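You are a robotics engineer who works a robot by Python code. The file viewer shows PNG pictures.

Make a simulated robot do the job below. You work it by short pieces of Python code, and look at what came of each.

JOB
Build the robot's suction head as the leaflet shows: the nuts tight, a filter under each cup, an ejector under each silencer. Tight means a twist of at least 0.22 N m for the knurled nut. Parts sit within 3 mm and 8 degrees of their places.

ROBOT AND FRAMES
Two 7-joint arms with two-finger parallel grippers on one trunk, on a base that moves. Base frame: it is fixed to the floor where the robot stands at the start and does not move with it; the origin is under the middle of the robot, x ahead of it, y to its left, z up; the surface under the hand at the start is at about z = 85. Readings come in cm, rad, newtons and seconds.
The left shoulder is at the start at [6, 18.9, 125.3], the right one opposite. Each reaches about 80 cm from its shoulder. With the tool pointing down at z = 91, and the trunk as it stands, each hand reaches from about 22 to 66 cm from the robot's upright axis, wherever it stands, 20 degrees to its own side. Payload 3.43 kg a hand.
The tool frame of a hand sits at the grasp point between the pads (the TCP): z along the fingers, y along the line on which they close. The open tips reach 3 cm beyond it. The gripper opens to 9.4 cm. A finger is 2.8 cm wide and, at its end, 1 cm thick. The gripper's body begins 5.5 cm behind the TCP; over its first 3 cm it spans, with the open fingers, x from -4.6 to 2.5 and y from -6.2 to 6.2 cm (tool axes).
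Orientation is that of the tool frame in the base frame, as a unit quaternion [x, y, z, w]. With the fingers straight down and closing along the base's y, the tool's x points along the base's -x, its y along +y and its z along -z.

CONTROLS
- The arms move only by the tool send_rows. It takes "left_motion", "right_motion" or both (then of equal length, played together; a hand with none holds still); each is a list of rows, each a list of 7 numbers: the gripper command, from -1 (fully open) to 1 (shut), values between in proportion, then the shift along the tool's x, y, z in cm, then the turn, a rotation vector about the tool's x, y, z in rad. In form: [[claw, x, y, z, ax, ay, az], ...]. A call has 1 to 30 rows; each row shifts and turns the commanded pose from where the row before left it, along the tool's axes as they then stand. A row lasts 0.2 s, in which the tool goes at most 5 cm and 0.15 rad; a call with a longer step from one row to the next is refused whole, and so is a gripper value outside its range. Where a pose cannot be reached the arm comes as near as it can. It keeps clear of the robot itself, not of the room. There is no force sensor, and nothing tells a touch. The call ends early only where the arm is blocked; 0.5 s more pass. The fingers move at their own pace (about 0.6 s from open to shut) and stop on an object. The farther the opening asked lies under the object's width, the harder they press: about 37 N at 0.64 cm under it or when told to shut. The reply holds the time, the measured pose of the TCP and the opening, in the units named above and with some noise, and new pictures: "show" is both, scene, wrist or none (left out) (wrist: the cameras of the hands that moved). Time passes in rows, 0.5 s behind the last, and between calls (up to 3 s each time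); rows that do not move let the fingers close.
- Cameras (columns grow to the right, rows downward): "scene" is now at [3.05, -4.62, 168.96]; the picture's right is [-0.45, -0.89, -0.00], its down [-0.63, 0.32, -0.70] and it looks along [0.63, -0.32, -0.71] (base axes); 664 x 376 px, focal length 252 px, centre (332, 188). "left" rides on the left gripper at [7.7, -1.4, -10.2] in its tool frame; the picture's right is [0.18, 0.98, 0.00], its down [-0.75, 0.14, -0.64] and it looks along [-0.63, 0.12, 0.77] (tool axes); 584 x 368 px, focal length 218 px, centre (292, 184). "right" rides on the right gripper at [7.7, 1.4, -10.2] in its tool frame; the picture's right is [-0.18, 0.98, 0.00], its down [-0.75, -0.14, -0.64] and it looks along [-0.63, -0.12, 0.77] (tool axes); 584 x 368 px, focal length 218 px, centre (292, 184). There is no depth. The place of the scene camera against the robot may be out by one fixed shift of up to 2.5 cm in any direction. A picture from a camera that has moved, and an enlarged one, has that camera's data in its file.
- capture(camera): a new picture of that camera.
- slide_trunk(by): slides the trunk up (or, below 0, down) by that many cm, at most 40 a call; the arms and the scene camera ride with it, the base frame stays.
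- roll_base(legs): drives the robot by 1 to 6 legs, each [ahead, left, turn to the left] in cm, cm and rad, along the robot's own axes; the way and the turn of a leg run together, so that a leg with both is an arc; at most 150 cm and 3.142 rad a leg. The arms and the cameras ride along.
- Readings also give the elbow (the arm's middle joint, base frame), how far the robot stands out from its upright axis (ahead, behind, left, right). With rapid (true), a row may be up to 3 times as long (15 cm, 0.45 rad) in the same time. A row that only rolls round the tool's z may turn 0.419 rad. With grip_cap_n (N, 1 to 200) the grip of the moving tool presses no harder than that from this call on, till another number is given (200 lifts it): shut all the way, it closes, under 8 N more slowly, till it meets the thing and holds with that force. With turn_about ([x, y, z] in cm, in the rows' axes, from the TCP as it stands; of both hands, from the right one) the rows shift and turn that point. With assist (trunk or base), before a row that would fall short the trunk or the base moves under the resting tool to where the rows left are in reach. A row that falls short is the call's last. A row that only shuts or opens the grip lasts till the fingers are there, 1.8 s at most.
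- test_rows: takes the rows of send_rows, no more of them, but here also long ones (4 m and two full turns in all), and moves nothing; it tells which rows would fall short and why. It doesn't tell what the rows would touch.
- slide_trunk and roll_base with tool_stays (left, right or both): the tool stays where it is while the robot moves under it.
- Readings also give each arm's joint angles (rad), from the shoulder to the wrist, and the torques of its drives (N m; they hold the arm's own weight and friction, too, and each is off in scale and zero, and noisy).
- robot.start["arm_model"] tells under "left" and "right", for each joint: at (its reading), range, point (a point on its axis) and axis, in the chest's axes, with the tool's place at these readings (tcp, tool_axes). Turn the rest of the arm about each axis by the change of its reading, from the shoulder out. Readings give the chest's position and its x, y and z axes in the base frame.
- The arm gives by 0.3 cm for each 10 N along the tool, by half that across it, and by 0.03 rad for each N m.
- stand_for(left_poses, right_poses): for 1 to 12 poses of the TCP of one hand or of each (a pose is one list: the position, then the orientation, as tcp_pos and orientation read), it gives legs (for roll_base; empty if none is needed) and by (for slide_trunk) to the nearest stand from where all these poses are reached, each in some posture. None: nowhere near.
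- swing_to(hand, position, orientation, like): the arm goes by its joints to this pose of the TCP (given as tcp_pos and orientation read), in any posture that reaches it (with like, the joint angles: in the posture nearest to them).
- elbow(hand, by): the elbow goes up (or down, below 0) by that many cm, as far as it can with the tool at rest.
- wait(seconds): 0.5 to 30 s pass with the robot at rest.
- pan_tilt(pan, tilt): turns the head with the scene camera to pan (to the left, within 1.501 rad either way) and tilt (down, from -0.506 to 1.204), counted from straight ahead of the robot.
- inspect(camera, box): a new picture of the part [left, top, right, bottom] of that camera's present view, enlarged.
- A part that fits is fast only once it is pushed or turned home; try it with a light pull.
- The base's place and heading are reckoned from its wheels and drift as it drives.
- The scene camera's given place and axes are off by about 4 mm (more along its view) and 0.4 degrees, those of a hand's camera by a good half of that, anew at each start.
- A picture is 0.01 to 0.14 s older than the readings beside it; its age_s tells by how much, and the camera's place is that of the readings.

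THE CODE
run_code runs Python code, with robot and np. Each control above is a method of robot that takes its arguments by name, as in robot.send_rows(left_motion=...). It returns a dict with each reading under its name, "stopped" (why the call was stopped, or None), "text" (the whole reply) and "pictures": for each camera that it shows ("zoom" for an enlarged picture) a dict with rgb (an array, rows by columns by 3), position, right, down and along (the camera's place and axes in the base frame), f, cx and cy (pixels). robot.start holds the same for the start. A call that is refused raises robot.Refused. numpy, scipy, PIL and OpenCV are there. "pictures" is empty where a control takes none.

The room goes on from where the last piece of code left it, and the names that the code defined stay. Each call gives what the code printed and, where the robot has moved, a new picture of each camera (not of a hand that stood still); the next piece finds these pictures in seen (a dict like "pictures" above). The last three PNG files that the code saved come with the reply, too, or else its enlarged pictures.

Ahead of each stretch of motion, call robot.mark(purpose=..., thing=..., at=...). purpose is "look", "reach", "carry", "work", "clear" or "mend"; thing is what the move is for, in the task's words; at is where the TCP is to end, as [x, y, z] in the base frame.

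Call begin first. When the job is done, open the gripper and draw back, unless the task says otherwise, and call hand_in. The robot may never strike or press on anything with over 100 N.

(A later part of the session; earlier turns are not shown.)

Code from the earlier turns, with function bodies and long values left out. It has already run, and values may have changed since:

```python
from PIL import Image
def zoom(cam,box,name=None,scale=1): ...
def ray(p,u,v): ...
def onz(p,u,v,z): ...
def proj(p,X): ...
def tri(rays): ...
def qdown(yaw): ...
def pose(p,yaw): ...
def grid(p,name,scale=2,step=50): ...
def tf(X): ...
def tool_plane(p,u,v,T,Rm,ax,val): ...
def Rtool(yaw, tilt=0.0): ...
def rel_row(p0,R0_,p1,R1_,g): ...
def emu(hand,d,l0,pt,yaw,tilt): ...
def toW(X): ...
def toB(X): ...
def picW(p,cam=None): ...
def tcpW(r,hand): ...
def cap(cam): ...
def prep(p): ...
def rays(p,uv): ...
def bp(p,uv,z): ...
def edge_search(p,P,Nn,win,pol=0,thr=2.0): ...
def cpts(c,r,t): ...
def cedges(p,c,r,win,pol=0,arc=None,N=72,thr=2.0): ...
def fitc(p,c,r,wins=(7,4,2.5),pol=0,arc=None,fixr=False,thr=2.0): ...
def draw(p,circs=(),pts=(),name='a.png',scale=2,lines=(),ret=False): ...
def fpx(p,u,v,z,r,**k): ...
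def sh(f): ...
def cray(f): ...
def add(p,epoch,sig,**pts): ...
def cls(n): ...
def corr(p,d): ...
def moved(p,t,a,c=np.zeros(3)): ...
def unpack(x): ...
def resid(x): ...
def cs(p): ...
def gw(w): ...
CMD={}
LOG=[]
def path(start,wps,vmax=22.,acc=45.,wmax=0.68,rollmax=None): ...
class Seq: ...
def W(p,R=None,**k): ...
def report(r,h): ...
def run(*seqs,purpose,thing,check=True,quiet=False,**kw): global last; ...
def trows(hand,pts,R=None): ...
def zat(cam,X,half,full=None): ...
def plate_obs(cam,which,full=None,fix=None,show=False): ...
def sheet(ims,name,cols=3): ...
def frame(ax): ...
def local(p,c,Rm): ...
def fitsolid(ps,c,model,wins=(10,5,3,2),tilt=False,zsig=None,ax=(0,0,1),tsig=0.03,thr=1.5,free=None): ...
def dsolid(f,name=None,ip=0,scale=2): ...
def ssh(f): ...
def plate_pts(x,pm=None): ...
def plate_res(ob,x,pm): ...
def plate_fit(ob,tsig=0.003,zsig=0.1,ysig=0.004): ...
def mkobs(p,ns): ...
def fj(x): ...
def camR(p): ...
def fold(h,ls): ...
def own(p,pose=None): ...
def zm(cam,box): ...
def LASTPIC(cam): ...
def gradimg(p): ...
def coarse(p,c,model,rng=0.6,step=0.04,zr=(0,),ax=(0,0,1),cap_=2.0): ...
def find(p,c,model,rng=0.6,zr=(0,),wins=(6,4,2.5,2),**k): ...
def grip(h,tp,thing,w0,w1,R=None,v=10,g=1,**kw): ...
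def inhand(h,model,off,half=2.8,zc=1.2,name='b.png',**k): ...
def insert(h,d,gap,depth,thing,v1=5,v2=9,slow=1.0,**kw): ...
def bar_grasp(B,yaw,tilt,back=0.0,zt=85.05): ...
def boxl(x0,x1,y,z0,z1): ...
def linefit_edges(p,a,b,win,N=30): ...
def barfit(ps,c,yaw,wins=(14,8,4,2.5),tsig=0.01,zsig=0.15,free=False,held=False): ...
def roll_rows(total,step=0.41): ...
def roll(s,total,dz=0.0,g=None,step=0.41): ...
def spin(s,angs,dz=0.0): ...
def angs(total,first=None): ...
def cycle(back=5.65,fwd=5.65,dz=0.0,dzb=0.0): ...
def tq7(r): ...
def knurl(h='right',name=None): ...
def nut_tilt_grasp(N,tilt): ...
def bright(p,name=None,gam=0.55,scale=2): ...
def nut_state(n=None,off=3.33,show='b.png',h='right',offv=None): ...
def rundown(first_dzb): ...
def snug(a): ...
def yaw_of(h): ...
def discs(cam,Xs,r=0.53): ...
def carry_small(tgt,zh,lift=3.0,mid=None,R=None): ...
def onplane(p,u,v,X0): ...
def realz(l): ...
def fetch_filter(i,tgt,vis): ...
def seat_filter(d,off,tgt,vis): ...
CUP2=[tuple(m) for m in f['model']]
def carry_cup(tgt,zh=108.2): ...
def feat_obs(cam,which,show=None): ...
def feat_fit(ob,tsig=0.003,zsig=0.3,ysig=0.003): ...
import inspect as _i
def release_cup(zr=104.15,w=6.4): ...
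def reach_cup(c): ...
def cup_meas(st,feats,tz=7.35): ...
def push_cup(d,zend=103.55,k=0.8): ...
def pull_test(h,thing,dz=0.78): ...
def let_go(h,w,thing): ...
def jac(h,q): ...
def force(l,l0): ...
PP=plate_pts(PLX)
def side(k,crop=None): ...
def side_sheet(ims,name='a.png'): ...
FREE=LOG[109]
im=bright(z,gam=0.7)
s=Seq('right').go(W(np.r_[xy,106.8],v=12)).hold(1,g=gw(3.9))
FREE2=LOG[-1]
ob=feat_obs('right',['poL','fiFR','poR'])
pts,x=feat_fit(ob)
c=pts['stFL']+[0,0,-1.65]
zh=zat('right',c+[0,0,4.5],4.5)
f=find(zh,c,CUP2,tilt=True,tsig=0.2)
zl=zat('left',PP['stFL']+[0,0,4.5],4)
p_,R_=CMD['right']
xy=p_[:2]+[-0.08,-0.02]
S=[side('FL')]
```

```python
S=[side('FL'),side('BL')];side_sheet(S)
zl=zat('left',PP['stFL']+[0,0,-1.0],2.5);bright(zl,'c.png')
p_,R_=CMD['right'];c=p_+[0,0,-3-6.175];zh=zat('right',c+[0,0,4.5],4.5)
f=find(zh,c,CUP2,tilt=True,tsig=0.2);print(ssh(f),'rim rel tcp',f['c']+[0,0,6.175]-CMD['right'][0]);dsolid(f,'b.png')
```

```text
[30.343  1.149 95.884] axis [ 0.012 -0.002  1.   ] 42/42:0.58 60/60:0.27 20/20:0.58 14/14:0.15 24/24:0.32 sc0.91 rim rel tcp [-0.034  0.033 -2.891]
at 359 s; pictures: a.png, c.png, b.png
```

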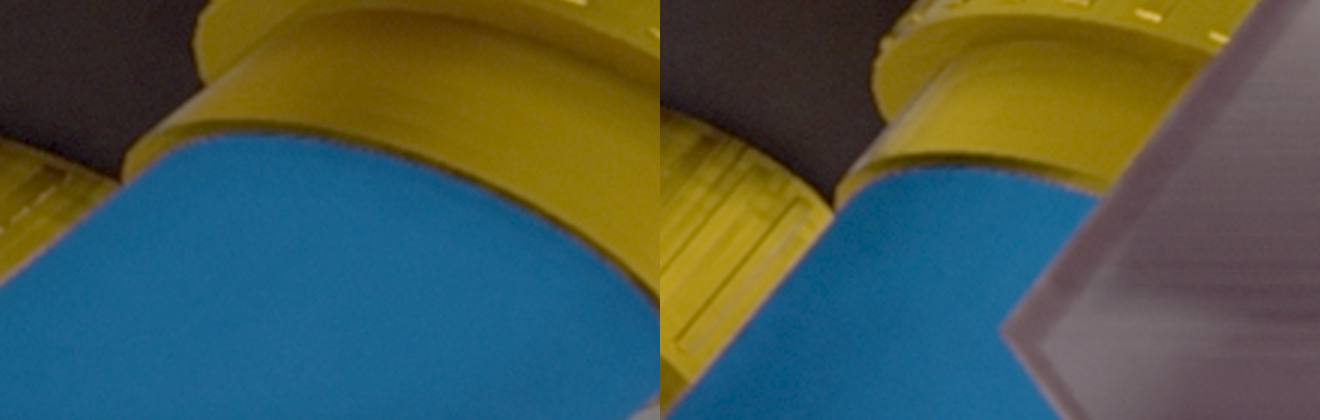

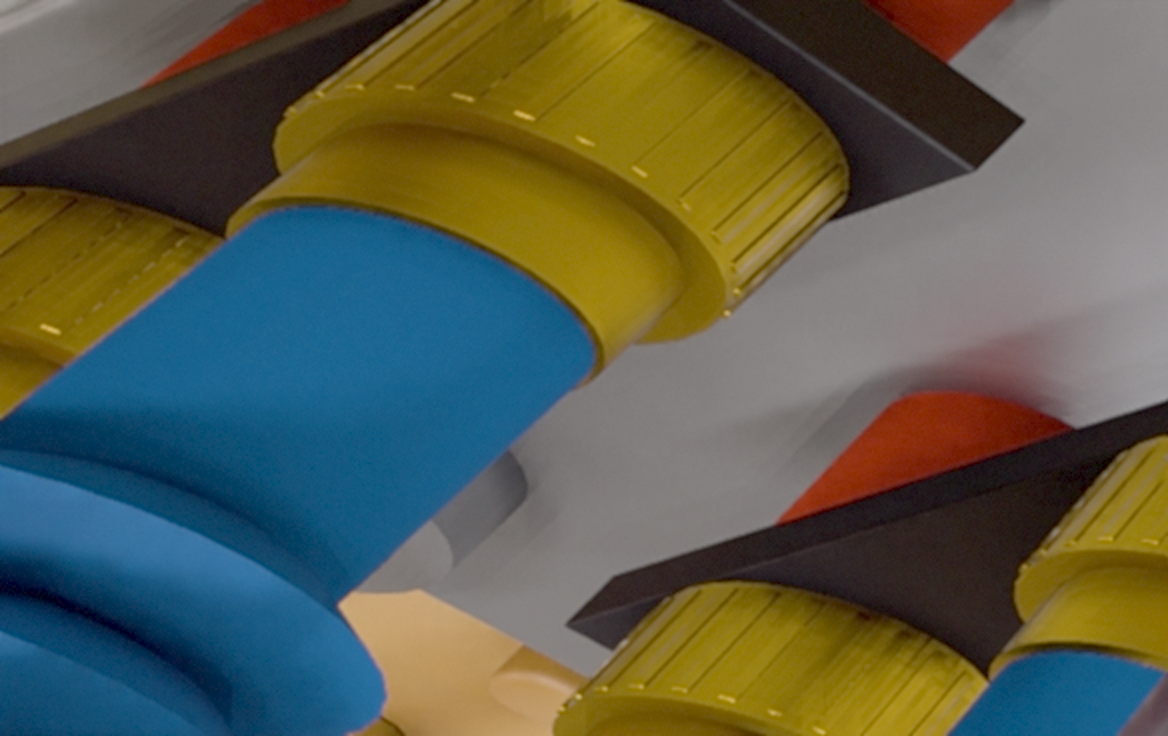

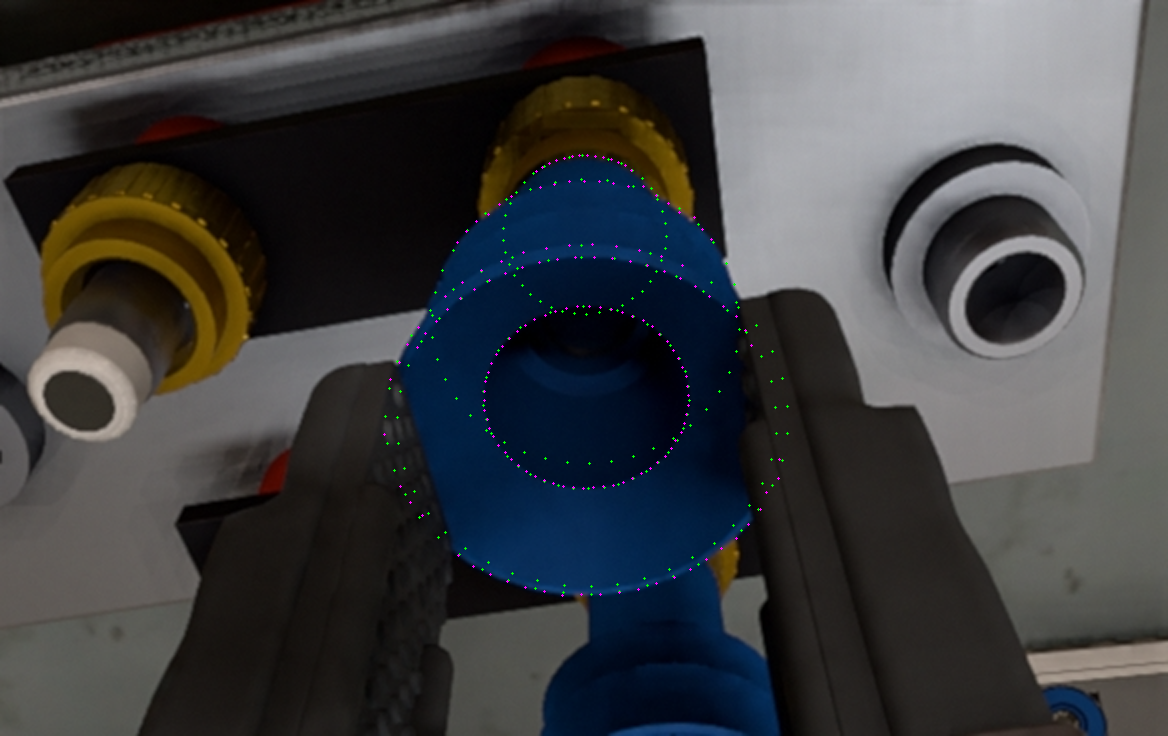

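```python
p_,R_=CMD['right'];xy=p_[:2]+[0.0,0.0]
s=Seq('right').go(W(np.r_[xy,106.45],v=8)).hold(1,g=gw(5.7)).go(W(np.r_[xy,104.6],v=8)).hold(1,g=1)
r=run(s,purpose='reach',thing='cup');F0=LOG[-1];S=[side('FL')]
r=run(Seq('right').go(W(np.r_[xy,104.92],v=2)),purpose='work',thing='cup')
print(force(LOG[-1],F0),force(LOG[-1],FREE));S+=[side('FL')];side_sheet(S)
```

```text
right t=361.8 stopped: None tcp [ 30.516   1.255 104.24 ] err [ 0.139  0.138 -0.36 ] roterr [0.    0.    0.001] w 4.69 q [-0.682  0.304  0.511  1.963  0.005  0.361  0.674] tq [ 0.03 -9.59 -8.38 -3.01 -0.13 -0.05  0.01] chest z 125.24
right t=362.7 stopped: None tcp [ 30.591   1.213 104.61 ] err [ 0.214  0.097 -0.31 ] roterr [0.002 0.001 0.001] w 4.69 q [-0.679  0.293  0.508  1.969  0.009  0.367  0.668] tq [ 0.58 -9.33 -7.66 -2.4  -0.07  0.23  0.04] chest z 125.26
[-0.004 -2.133 -0.385  0.336  0.271 -0.028] [-0.844 -2.967  1.091  0.353 -0.109 -0.04 ]
at 363 s; pictures: scene, right, a.png
```

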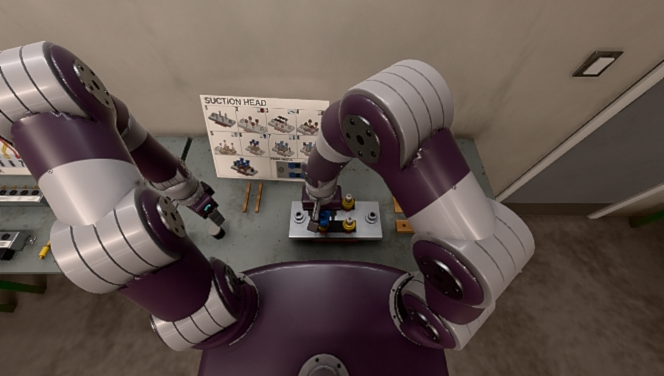

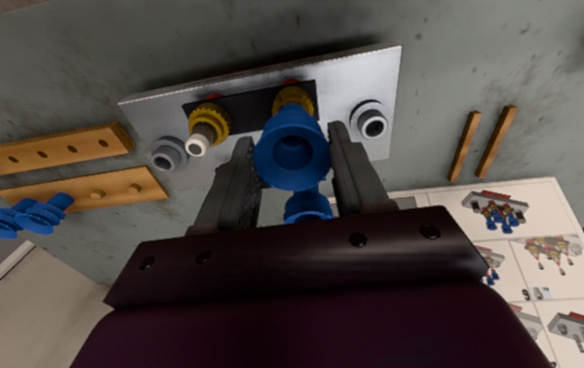

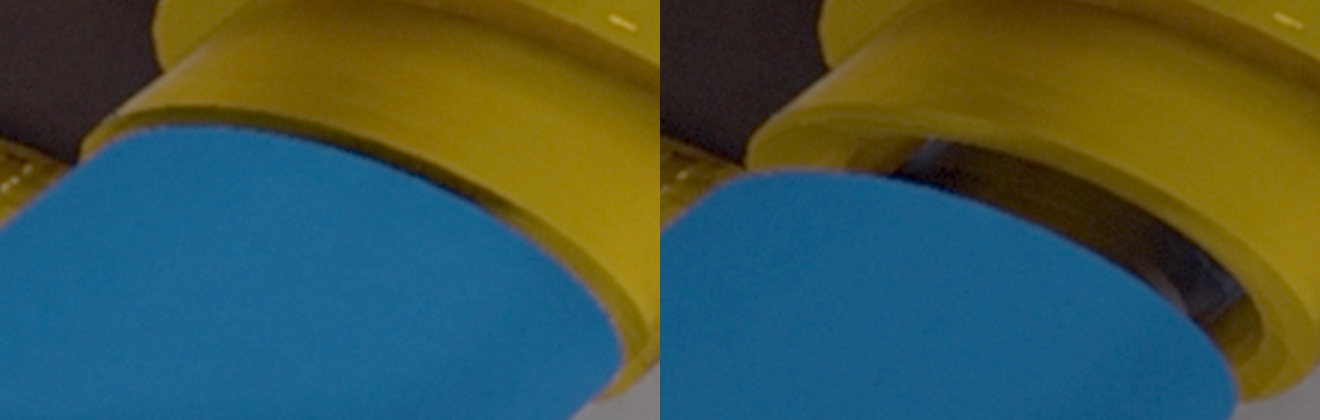

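```python
p_,R_=CMD['right']
r=run(Seq('right').go(W(p_+[0,0,2.95],v=4)),purpose='mend',thing='cup')
print(force(LOG[-1],FREE))
def cup_meas2(st,feats,tz=7.35,zsig=0.3):
    ob=feat_obs('right',feats);pts,x=feat_fit(ob)
    p_,R_=CMD['right'];c=p_+R_.apply([0,0,tz]);zh=zat('right',c+np.array([0,0,4.5]),4.5)
    f=find(zh,c,CUP2,tilt=True,tsig=0.05);print(ssh(f),'tool',R_.inv().apply(f['c']-p_));dsolid(f,'b.png')
    d=pts['st'+st]-f['c'];print('stem - cup bottom',d);return d
d=cup_meas2('FL',['poL','fiFR','poR','cuBL'],tz=7.65)
zl=zat('left',PP['stFL']+[0,0,0.2],2.5);bright(zl,'a.png')
```

```text
right t=364.0 stopped: None tcp [ 30.59    1.292 107.41 ] err [ 0.213  0.175 -0.46 ] roterr [0.001 0.003 0.001] w 4.69 q [-0.682  0.23   0.464  1.988  0.003  0.457  0.675] tq [ 0.55 -8.71 -8.29 -3.23 -0.06  0.04  0.06] chest z 125.24
[ 2.139 -0.345 -0.415 -0.057  0.366 -0.059]
poL 1.00 [34.347  8.971 94.05 ] r=0.969 rms=0.16 n=72 | [34.338  8.966 94.05 ] r=1.257 rms=0.18 n=72 |  2
fiFR 1.00 [30.485 -6.934 99.485] r=0.546 rms=0.23 n=72 |  1
poR 0.91 [ 34.202 -14.776  94.05 ] r=0.939 rms=0.50 n=55 | [ 34.229 -14.777  94.05 ] r=1.261 rms=0.35 n=51 |  1
cuBL 0.91 [ 38.18    1.107 102.15 ] r=1.351 rms=0.16 n=72 | [ 38.203   1.108 103.025] r=2.517 rms=0.39 n=47 |  2
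plate [34.232 -2.865 98.603] [-4.742 -0.67   3.736] mrad rms 0.50
[ 30.425   1.11  100.269] axis [-0.001  0.004  1.   ] 49/54:0.44 60/60:0.12 20/20:0.40 14/14:0.48 23/23:0.30 sc0.96 tool [-0.048 -0.007  7.601]
stem - cup bottom [ 0.026  0.043 -1.655]
at 364 s; pictures: scene, right, b.png, a.png
```

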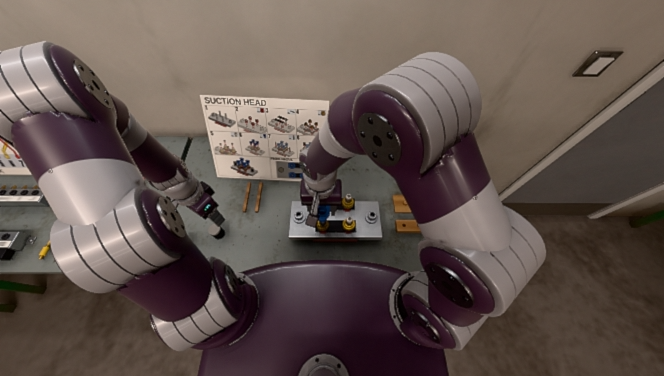

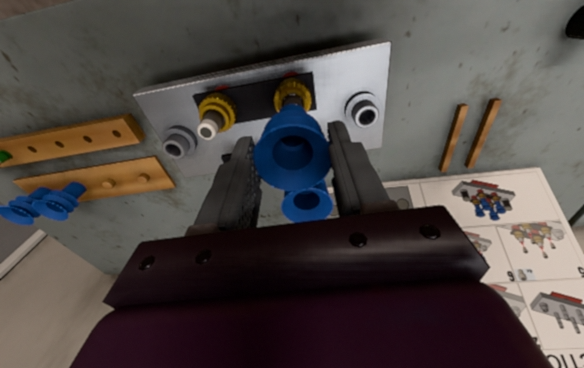

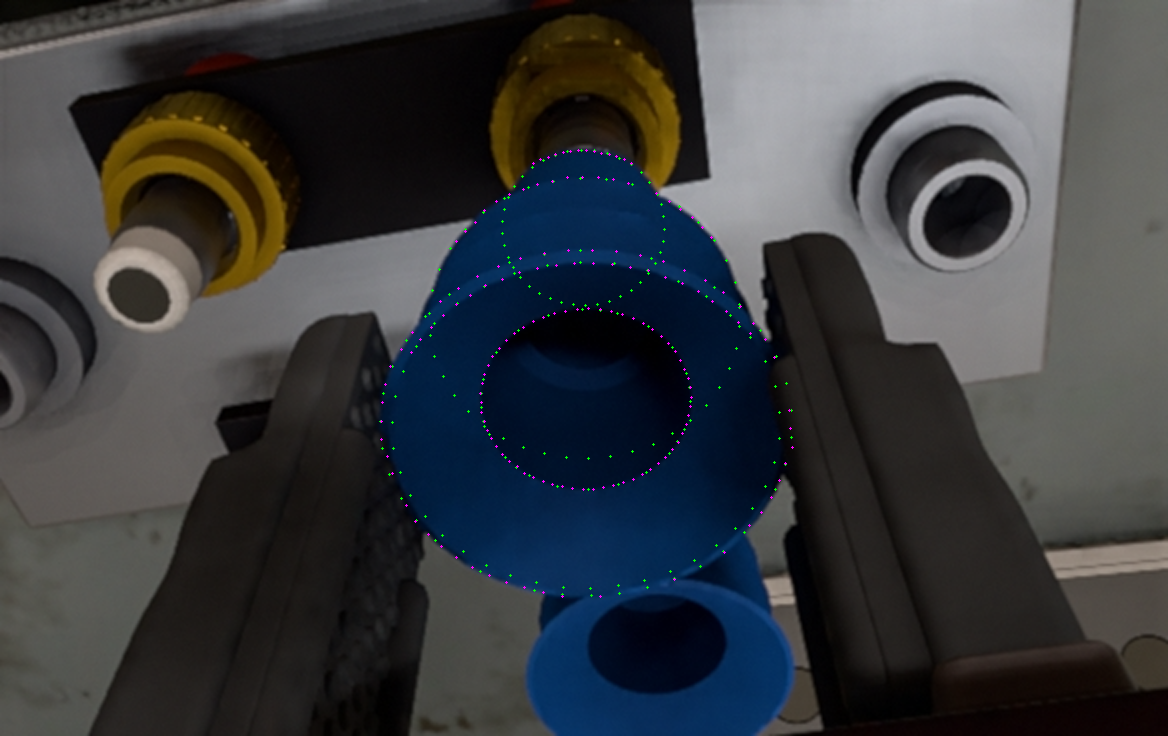

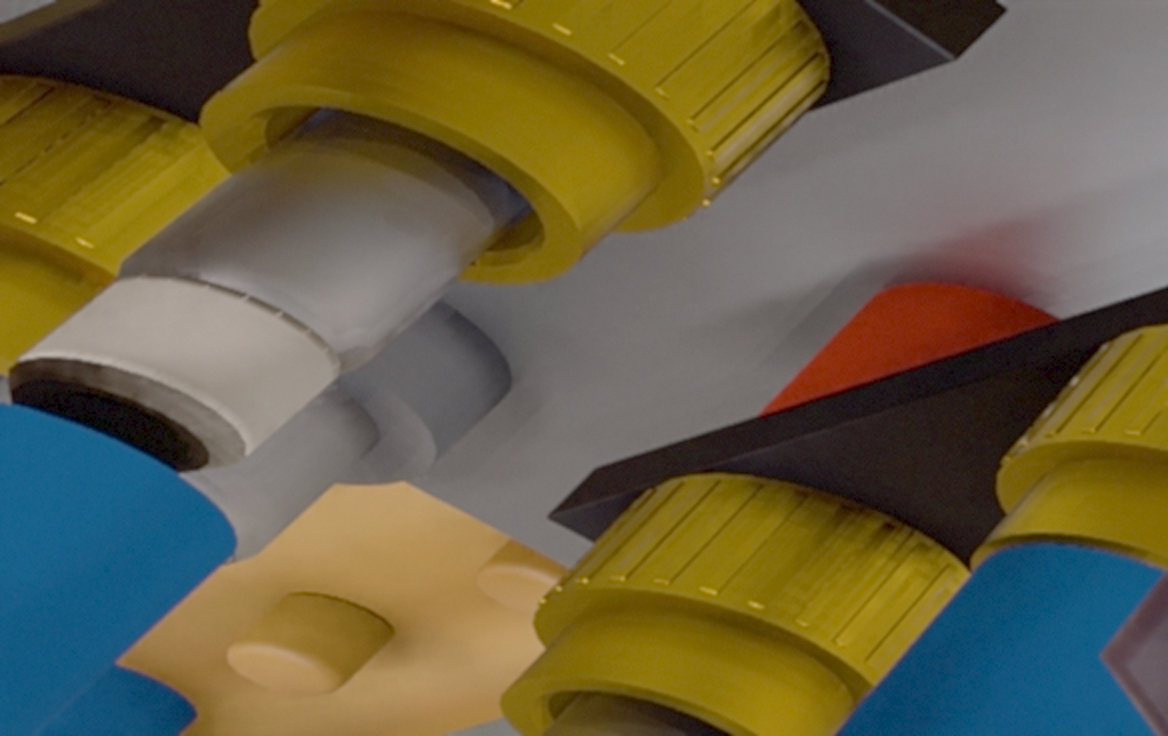

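```python
p_,R_=CMD['right'];xy=p_[:2]+[0.02,0.03]
r=run(Seq('right').go(W(np.r_[xy,106.3],v=3)),purpose='mend',thing='cup');print(force(LOG[-1],FREE))
d=cup_meas2('FL',['poL','fiFR','poR'],tz=7.6)
zl=zat('left',PP['stFL']+[0,0,-0.8],2.5);bright(zl,'a.png')
```

```text
right t=364.9 stopped: None tcp [ 30.518   1.191 106.07 ] err [ 0.122  0.044 -0.23 ] roterr [-0.001  0.002  0.001] w 4.69 q [-0.682  0.267  0.489  1.974  0.003  0.412  0.675] tq [ 0.64 -9.88 -7.63 -2.69  0.05 -0.04 -0.01] chest z 125.24
[-0.851 -3.419  0.959  0.956 -0.057  0.01 ]
poL 1.00 [34.329  8.991 94.05 ] r=0.971 rms=0.16 n=72 | [34.319  8.985 94.05 ] r=1.259 rms=0.17 n=72 |  2
fiFR 1.00 [30.458 -6.945 99.485] r=0.548 rms=0.27 n=72 |  1
poR 0.90 [ 34.181 -14.781  94.05 ] r=0.938 rms=0.48 n=56 | [ 34.211 -14.789  94.05 ] r=1.262 rms=0.33 n=53 |  1
plate [34.195 -2.862 98.619] [-4.495  0.181  2.737] mrad rms 0.41
[30.394  1.152 98.727] axis [0.005 0.001 1.   ] 50/57:0.47 60/60:0.15 20/20:0.40 14/14:0.31 23/23:0.25 sc0.98 tool [0.002 0.005 7.573]
stem - cup bottom [ 0.019  0.003 -0.097]
at 365 s; pictures: scene, right, b.png, a.png
```

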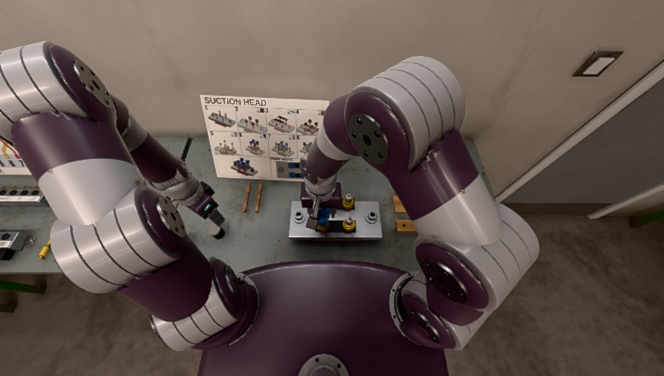

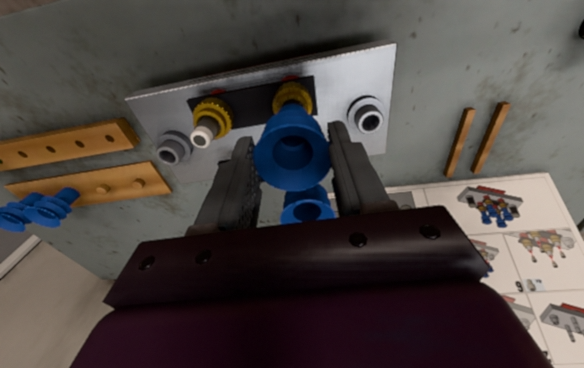

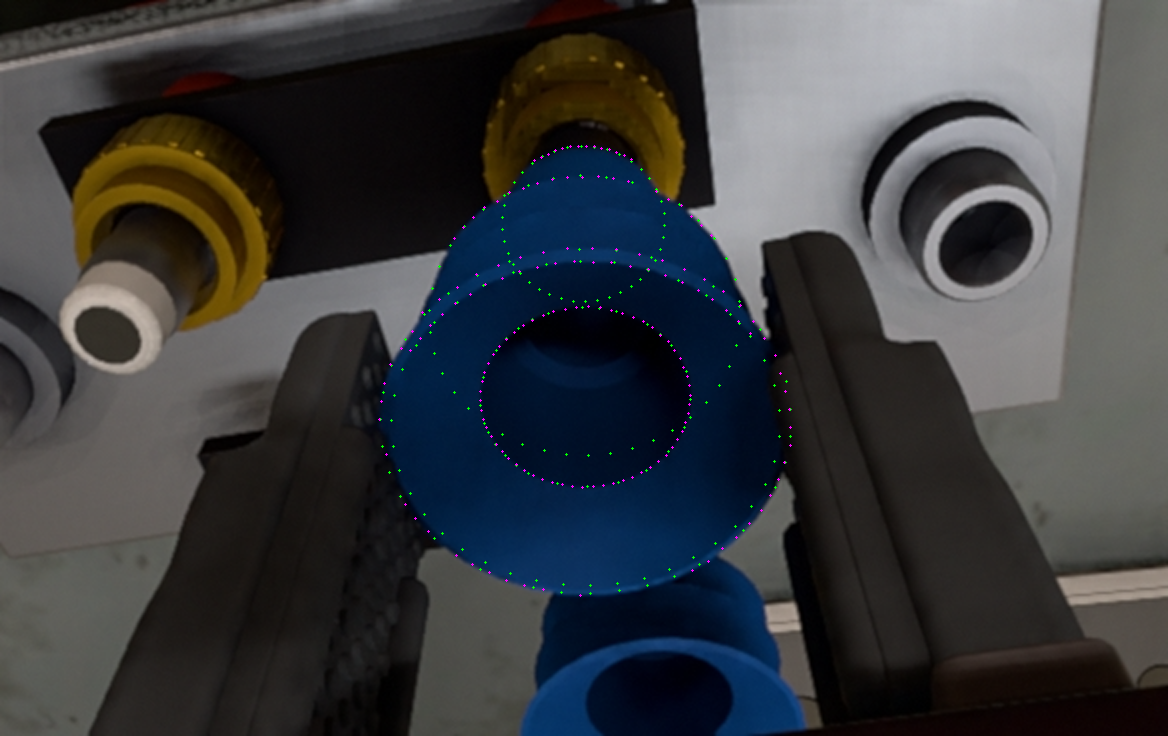

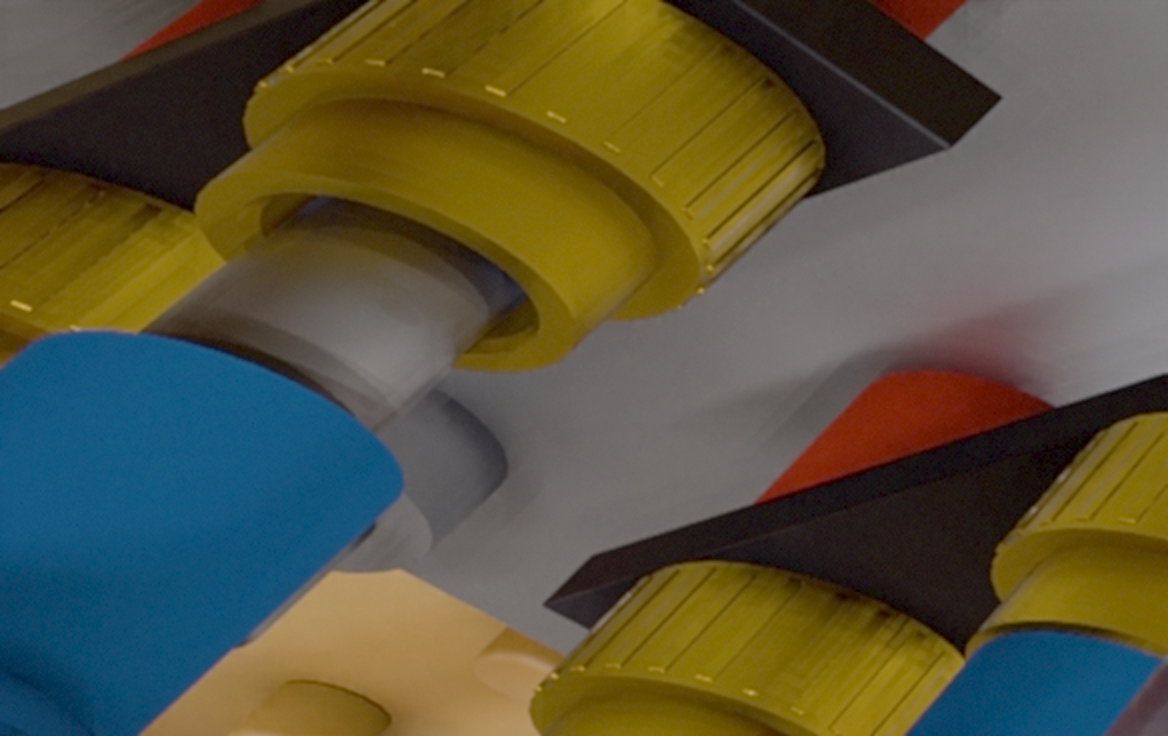

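```python
p_,R_=CMD['right'];xy=p_[:2];FREE3=LOG[-1];S=[]
for z in (105.3,104.72):
    r=run(Seq('right').go(W(np.r_[xy,z],v=2)),purpose='mend',thing='cup');print(force(LOG[-1],FREE3));S.append(side('FL'))
    d=cup_meas2('FL',['poL','fiFR','poR'],tz=7.6)
side_sheet(S)
```

```text
right t=365.8 stopped: None tcp [ 30.54    1.196 104.92 ] err [ 0.143  0.05  -0.38 ] roterr [-0.001  0.002  0.001] w 4.69 q [-0.682  0.29   0.503  1.965  0.003  0.382  0.675] tq [  0.08 -10.    -7.72  -2.51   0.05  -0.04   0.04] chest z 125.24
[-2.002  0.861  0.628 -0.275 -0.487 -0.051]
poL 0.99 [34.336  8.997 94.05 ] r=0.973 rms=0.16 n=72 | [34.326  8.992 94.05 ] r=1.260 rms=0.19 n=72 |  2
fiFR 1.00 [30.468 -6.968 99.485] r=0.550 rms=0.29 n=72 |  1
poR 0.89 [ 34.195 -14.804  94.05 ] r=0.942 rms=0.49 n=55 | [ 34.223 -14.822  94.05 ] r=1.263 rms=0.30 n=56 |  1
plate [34.187 -2.863 98.643] [-4.545 -0.149  3.058] mrad rms 0.43
[30.375  1.15  97.741] axis [0.006 0.002 1.   ] 46/53:0.44 60/60:0.15 20/20:0.48 14/14:0.30 23/23:0.23 sc0.98 tool [0.021 0.004 7.559]
stem - cup bottom [0.03  0.004 0.912]
right t=366.5 stopped: None tcp [ 30.647   1.394 104.25 ] err [ 0.25   0.247 -0.47 ] roterr [-0.001  0.002  0.001] w 4.69 q [-0.684  0.302  0.511  1.96   0.003  0.365  0.677] tq [ 0.16 -9.86 -7.62 -2.69  0.07 -0.07 -0.03] chest z 125.24
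[-0.952  1.099 -0.144 -0.122 -0.15   0.019]
poL 0.99 [34.389  8.959 94.05 ] r=0.974 rms=0.11 n=72 | [34.379  8.955 94.05 ] r=1.260 rms=0.19 n=72 |  2
fiFR 1.00 [30.522 -7.009 99.485] r=0.551 rms=0.30 n=72 |  1
poR 0.88 [ 34.276 -14.87   94.05 ] r=0.972 rms=0.28 n=51 | [ 34.272 -14.863  94.05 ] r=1.263 rms=0.26 n=56 |  2
plate [34.238 -2.899 98.64 ] [-4.866 -0.393  3.63 ] mrad rms 0.46
[30.358  1.16  97.178] axis [0.008 0.001 1.   ] 52/55:0.57 60/60:0.17 20/20:0.44 14/14:0.16 23/23:0.21 sc0.97 tool [0.039 0.014 7.542]
stem - cup bottom [ 0.1   -0.041  1.474]
at 367 s; pictures: scene, right, b.png, a.png
```

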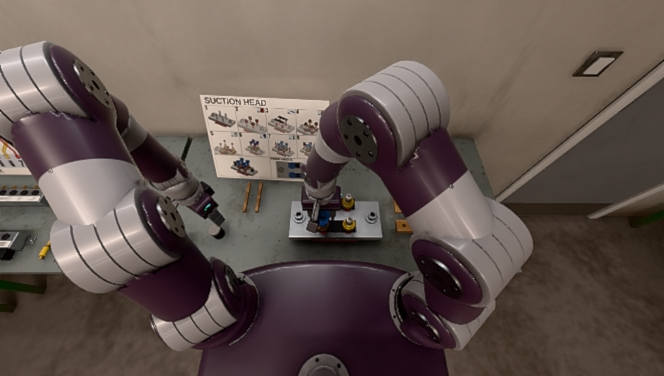

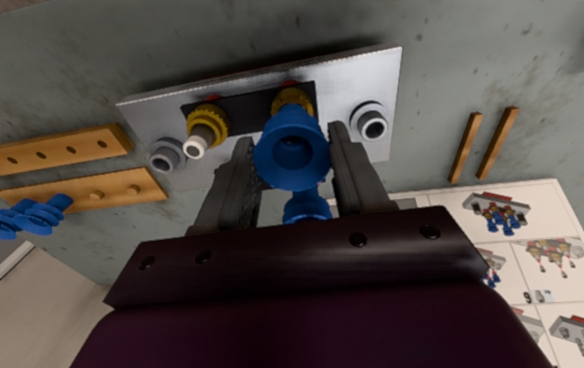

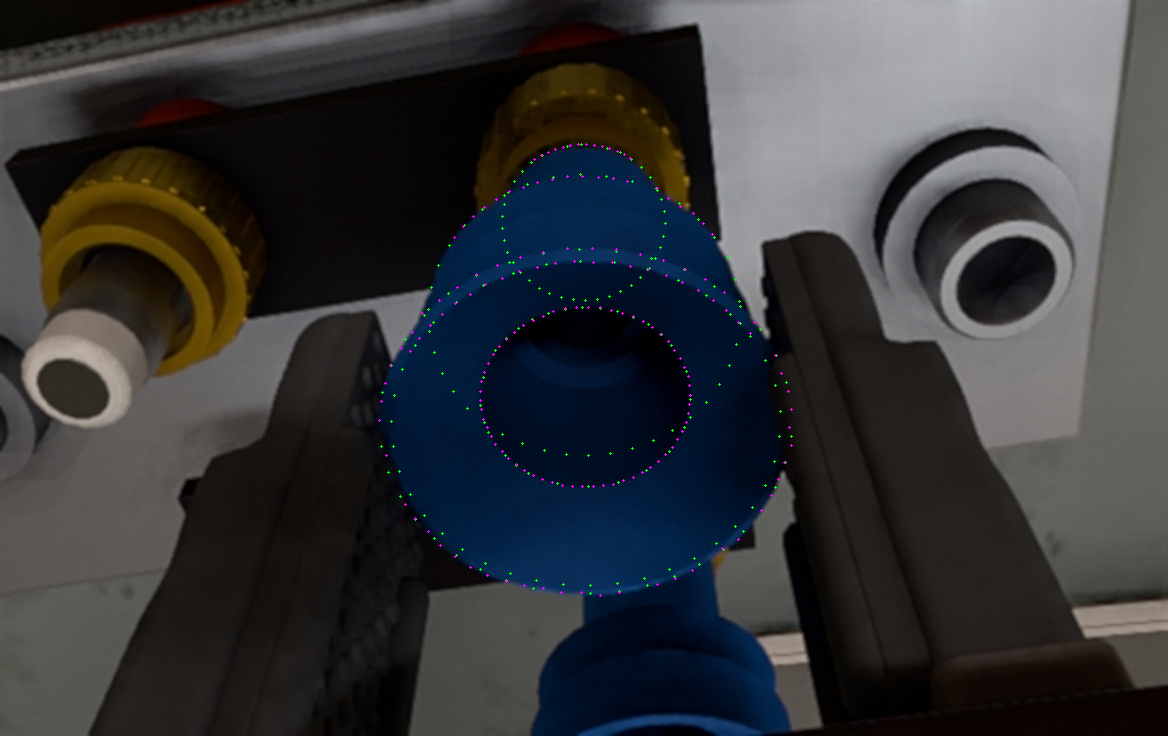

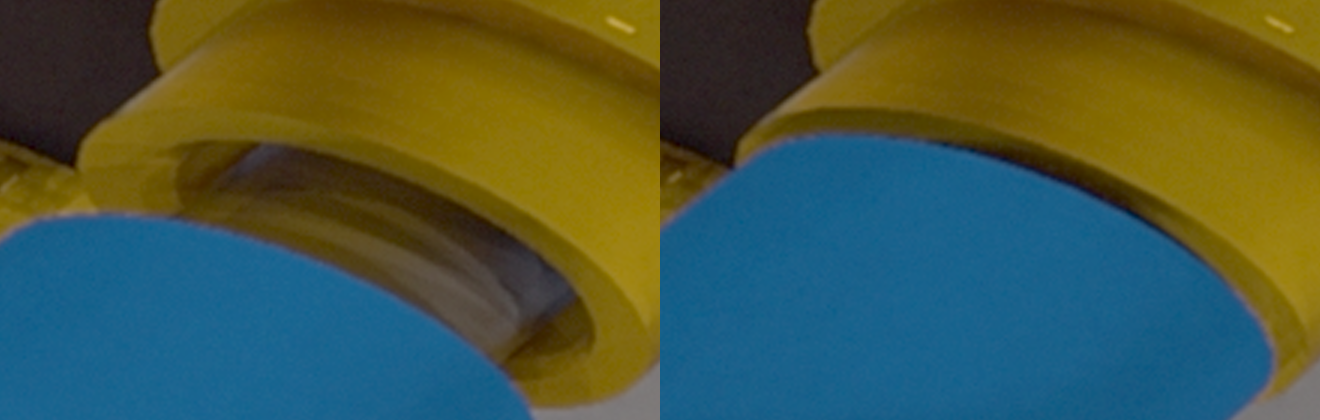

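```python
import os,glob
fs=sorted(glob.glob('*.png'),key=os.path.getmtime);print(os.getcwd(),len(fs),fs[-130:])
im=Image.open([f for f in fs if 'zoom' in f][-1]);print(im.info)
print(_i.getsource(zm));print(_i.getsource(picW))
```

```text
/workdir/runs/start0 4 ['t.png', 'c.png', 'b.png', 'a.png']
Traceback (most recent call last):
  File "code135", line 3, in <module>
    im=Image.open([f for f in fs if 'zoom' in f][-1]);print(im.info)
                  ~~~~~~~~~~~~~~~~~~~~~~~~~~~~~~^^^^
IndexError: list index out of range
at 367 s; pictures: none, as the robot has not moved
```

```python
p_,R_=CMD['right'];xy=p_[:2]+[0.04,-0.02];S=[]
r=run(Seq('right').go(W(np.r_[xy,103.85],v=3)),purpose='mend',thing='cup');print(force(LOG[-1],FREE3));S.append(side('FL'))
r=robot.wait(seconds=0.6);S.append(side('FL'))
r=run(Seq('right').go(W(np.r_[xy,104.76],v=3)),purpose='work',thing='cup');print(force(LOG[-1],FREE3));S.append(side('FL'))
d=cup_meas2('FL',['poL','fiFR','poR'],tz=7.55)
side_sheet(S)
```

```text
right t=367.2 stopped: None tcp [ 30.508   1.34  104.15 ] err [0.072 0.214 0.3  ] roterr [0.    0.    0.003] w 4.69 q [-0.681  0.311  0.515  1.955  0.003  0.361  0.674] tq [ 0.18 -4.2  -3.43 -1.65  0.01 -0.42  0.07] chest z 125.4
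[  2.324   4.047 -19.441  -0.844  -0.025  -0.08 ]
right t=368.3 stopped: None tcp [ 30.606   1.226 104.25 ] err [ 0.169  0.1   -0.51 ] roterr [0.001 0.003 0.003] w 4.69 q [-0.681  0.302  0.513  1.96   0.005  0.363  0.672] tq [  1.07 -11.16  -8.72  -3.09   0.    -0.06   0.03] chest z 125.44
[ 0.311 -1.327  4.164  0.089 -0.103 -0.04 ]
poL 0.99 [34.485  8.998 94.05 ] r=0.978 rms=0.10 n=72 | [34.475  8.993 94.05 ] r=1.265 rms=0.21 n=72 |  2
fiFR 1.00 [30.614 -7.07  99.485] r=0.555 rms=0.30 n=72 |  1
poR 0.88 [ 34.326 -14.945  94.05 ] r=0.946 rms=0.45 n=53 | [ 34.354 -14.965  94.05 ] r=1.271 rms=0.27 n=54 |  1
plate [34.272 -2.887 98.753] [-6.038 -1.58   5.237] mrad rms 0.45
[30.396  1.147 97.212] axis [ 0.009 -0.001  1.   ] 50/56:0.57 60/60:0.15 20/20:0.43 14/14:0.21 24/24:0.22 sc0.97 tool [0.041 0.021 7.548]
stem - cup bottom [ 0.1   -0.011  1.555]
at 368 s; pictures: scene, b.png, a.png
```

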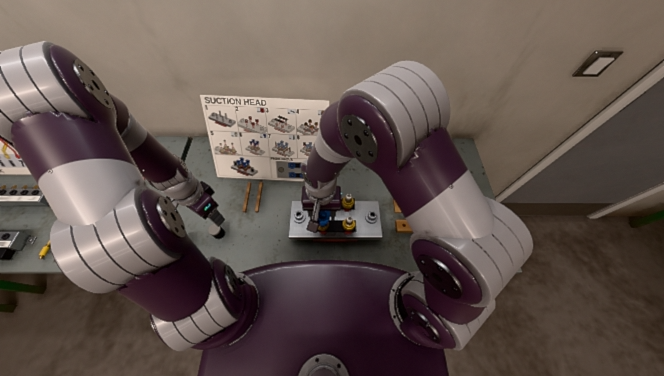

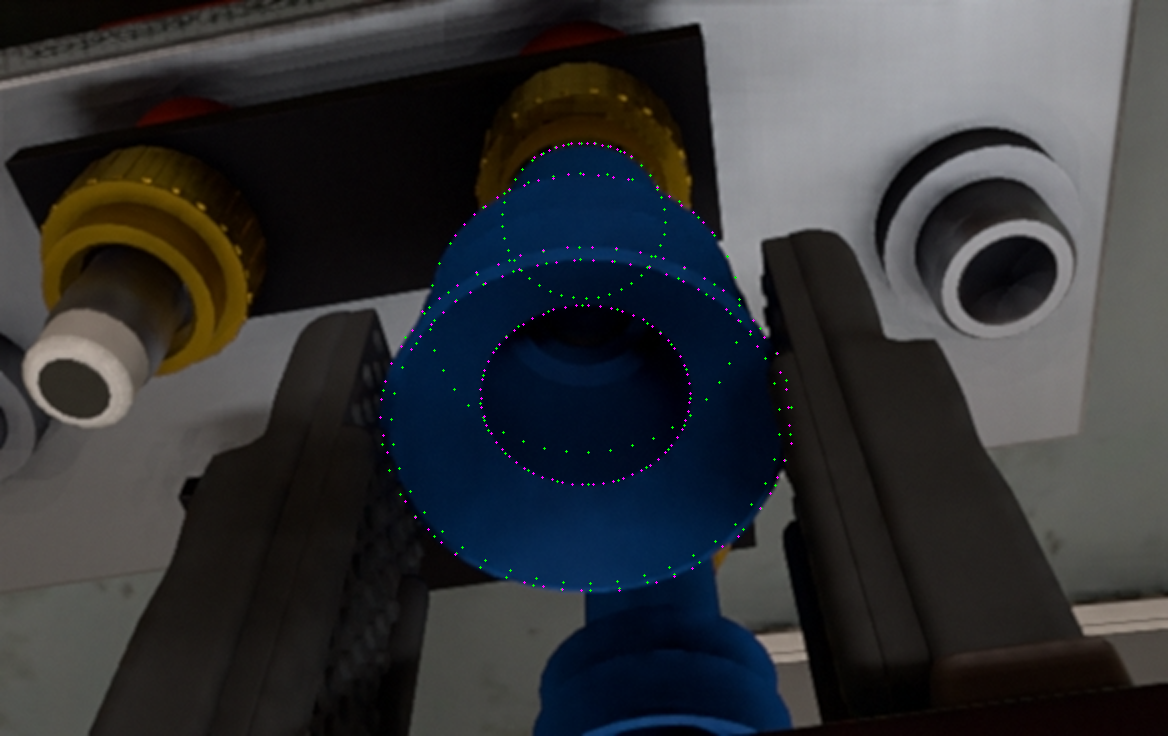

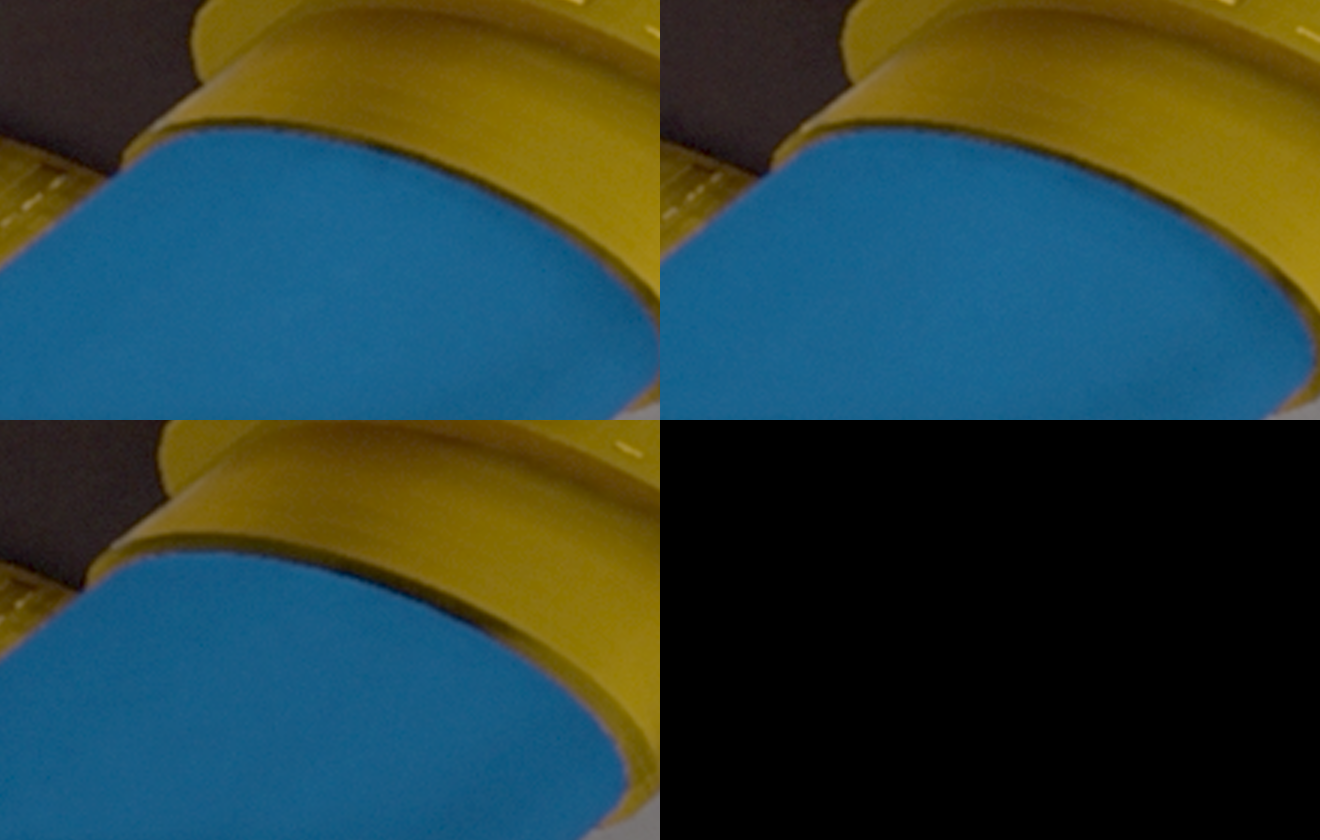

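```python
let_go('right',6.4,'cup');S=[side('FL')]
s=reach_cup([42.17,-42.33]);r=run(s,purpose='reach',thing='cup')
assert 4.6<r['right_grip_width']<4.95
f=inhand('right',CUP2,[0,0,7.3],half=4.5,zc=4.5)
side_sheet(S+[side('FL'),side('BL')])
```

```text
right t=368.9 stopped: None tcp [ 30.742   1.238 104.35 ] err [ 0.305  0.111 -0.41 ] roterr [0.001 0.003 0.003] w 6.37 q [-0.677  0.3    0.511  1.962  0.007  0.367  0.667] tq [-0.21 -8.85 -7.67 -2.95 -0.01  0.09  0.13] chest z 125.34
right t=374.4 stopped: None tcp [ 42.383 -42.161  93.26 ] err [ 0.213  0.169 -0.32 ] roterr [0.001 0.001 0.004] w 4.75 q [ 0.572  0.862  0.438  1.389  0.002  0.452 -1.377] tq [ -0.02 -14.79  -8.7   -2.79   0.03   0.09   0.08] chest z 125.34
held [ 42.135 -42.334  86.286] axis [0. 0. 1.] 60/60:0.36 60/60:0.17 20/20:0.28 14/14:0.56 24/24:0.43 sc0.98 tool [0.027 0.023 7.294]
at 374 s; pictures: scene, right, b.png, a.png
```

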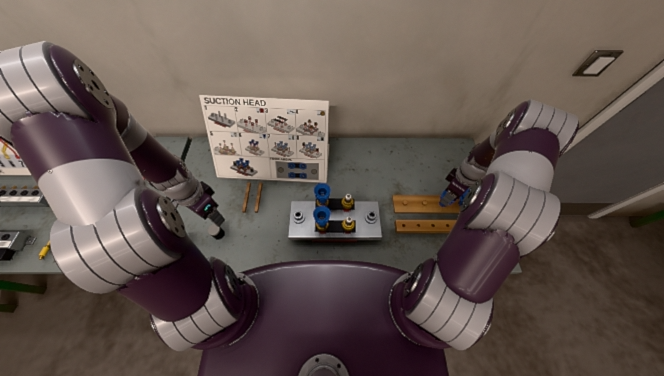

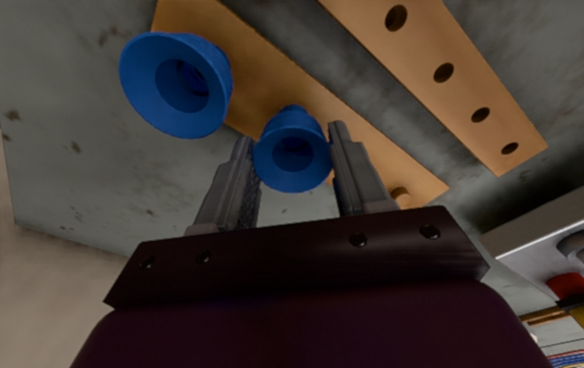

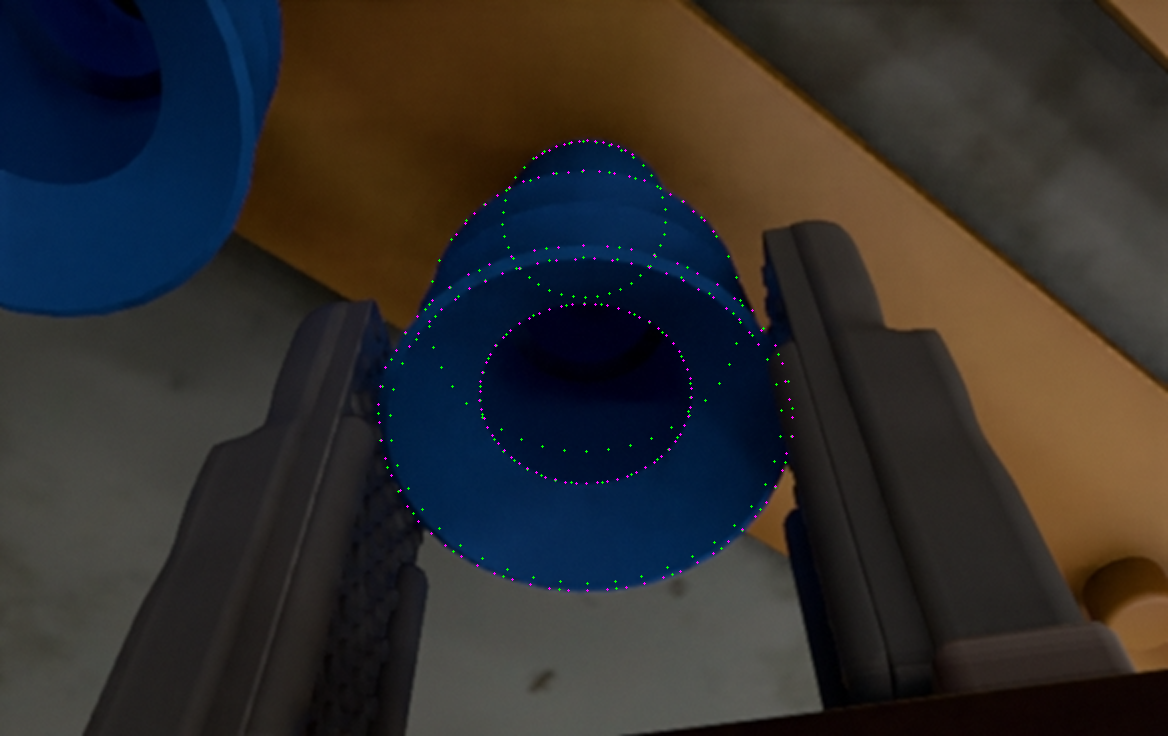

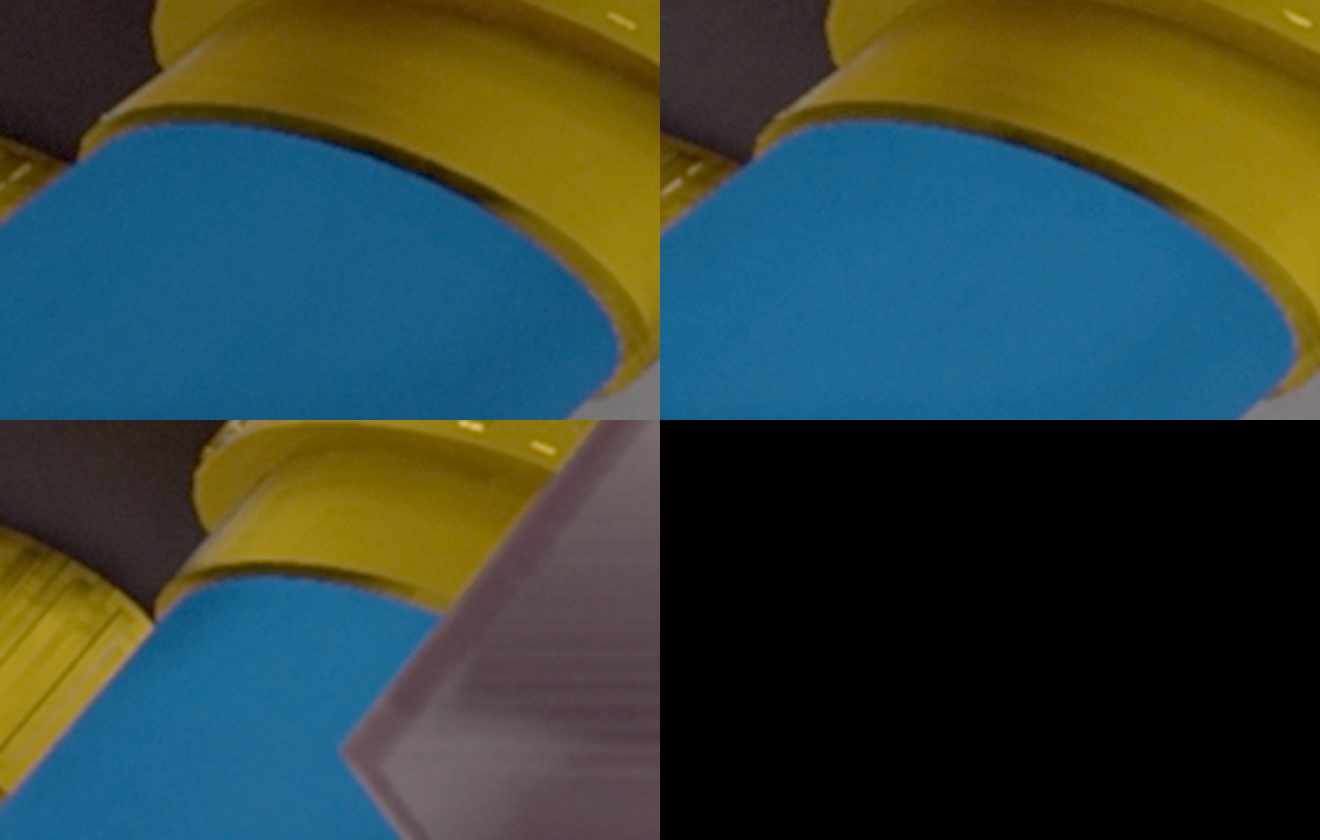

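```python
r=run(carry_cup(PP['stBR']+[-0.08,-0.08,0],zh=107.7),purpose='carry',thing='cup');FB=LOG[-1]
ob=feat_obs('right',['poL','cuBL','cuFL','fiFR','poR'],show='c.png');pts,x=feat_fit(ob)
d=cup_meas2('BR',['cuBL','cuFL','fiFR','poR'],tz=7.3)
```

```text
right t=378.4 stopped: None tcp [ 38.109  -6.658 107.3  ] err [ 0.067  0.209 -0.4  ] roterr [ 0.003 -0.001  0.006] w 4.75 q [-0.356  0.281  0.483  1.864  0.003  0.51   0.347] tq [ 0.59 -9.72 -7.97 -3.26 -0.05  0.02  0.02] chest z 125.42
poL 0.94 [34.353  9.036 94.05 ] r=0.972 rms=0.10 n=72 | [34.353  9.032 94.05 ] r=1.259 rms=0.24 n=61 |  2
cuBL 0.99 [ 38.166   1.196 102.15 ] r=1.351 rms=0.18 n=72 | [ 38.174   1.209 103.025] r=2.517 rms=0.21 n=68 |  2
cuFL 0.25 [ 30.275   1.3   102.15 ] r=1.557 rms=9.00 n=0 | [ 30.4     1.301 103.025] r=2.587 rms=0.34 n=21 |  0
fiFR 0.63 [30.837 -6.511 99.485] r=0.572 rms=0.47 n=13 |  0
poR 1.00 [ 34.179 -14.759  94.05 ] r=0.978 rms=0.14 n=72 | [ 34.179 -14.758  94.05 ] r=1.263 rms=0.13 n=72 |  2
plate [34.241 -2.85  98.655] [-7.898 -3.416  1.346] mrad rms 0.45
cuBL 0.99 [ 38.166   1.196 102.15 ] r=1.351 rms=0.18 n=72 | [ 38.174   1.209 103.025] r=2.517 rms=0.24 n=69 |  2
cuFL 0.25 [ 30.39   1.28 102.15] r=1.441 rms=9.00 n=0 | [ 30.398   1.301 103.025] r=2.590 rms=0.33 n=21 |  0
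fiFR 0.63 [30.853 -6.5   99.485] r=0.554 rms=0.36 n=12 |  0
poR 1.00 [ 34.179 -14.759  94.05 ] r=0.978 rms=0.14 n=72 | [ 34.179 -14.758  94.05 ] r=1.263 rms=0.13 n=72 |  2
plate [34.23  -2.867 98.675] [-7.044 -0.442  0.895] mrad rms 0.43
[ 37.999  -6.781 100.415] axis [ 0.005 -0.012  1.   ] 59/59:0.45 60/60:0.15 21/21:0.36 13/14:0.53 24/24:0.37 sc0.98 tool [0.043 0.086 7.285]
stem - cup bottom [ 0.003 -0.113 -1.741]
at 378 s; pictures: scene, right, c.png, b.png
```

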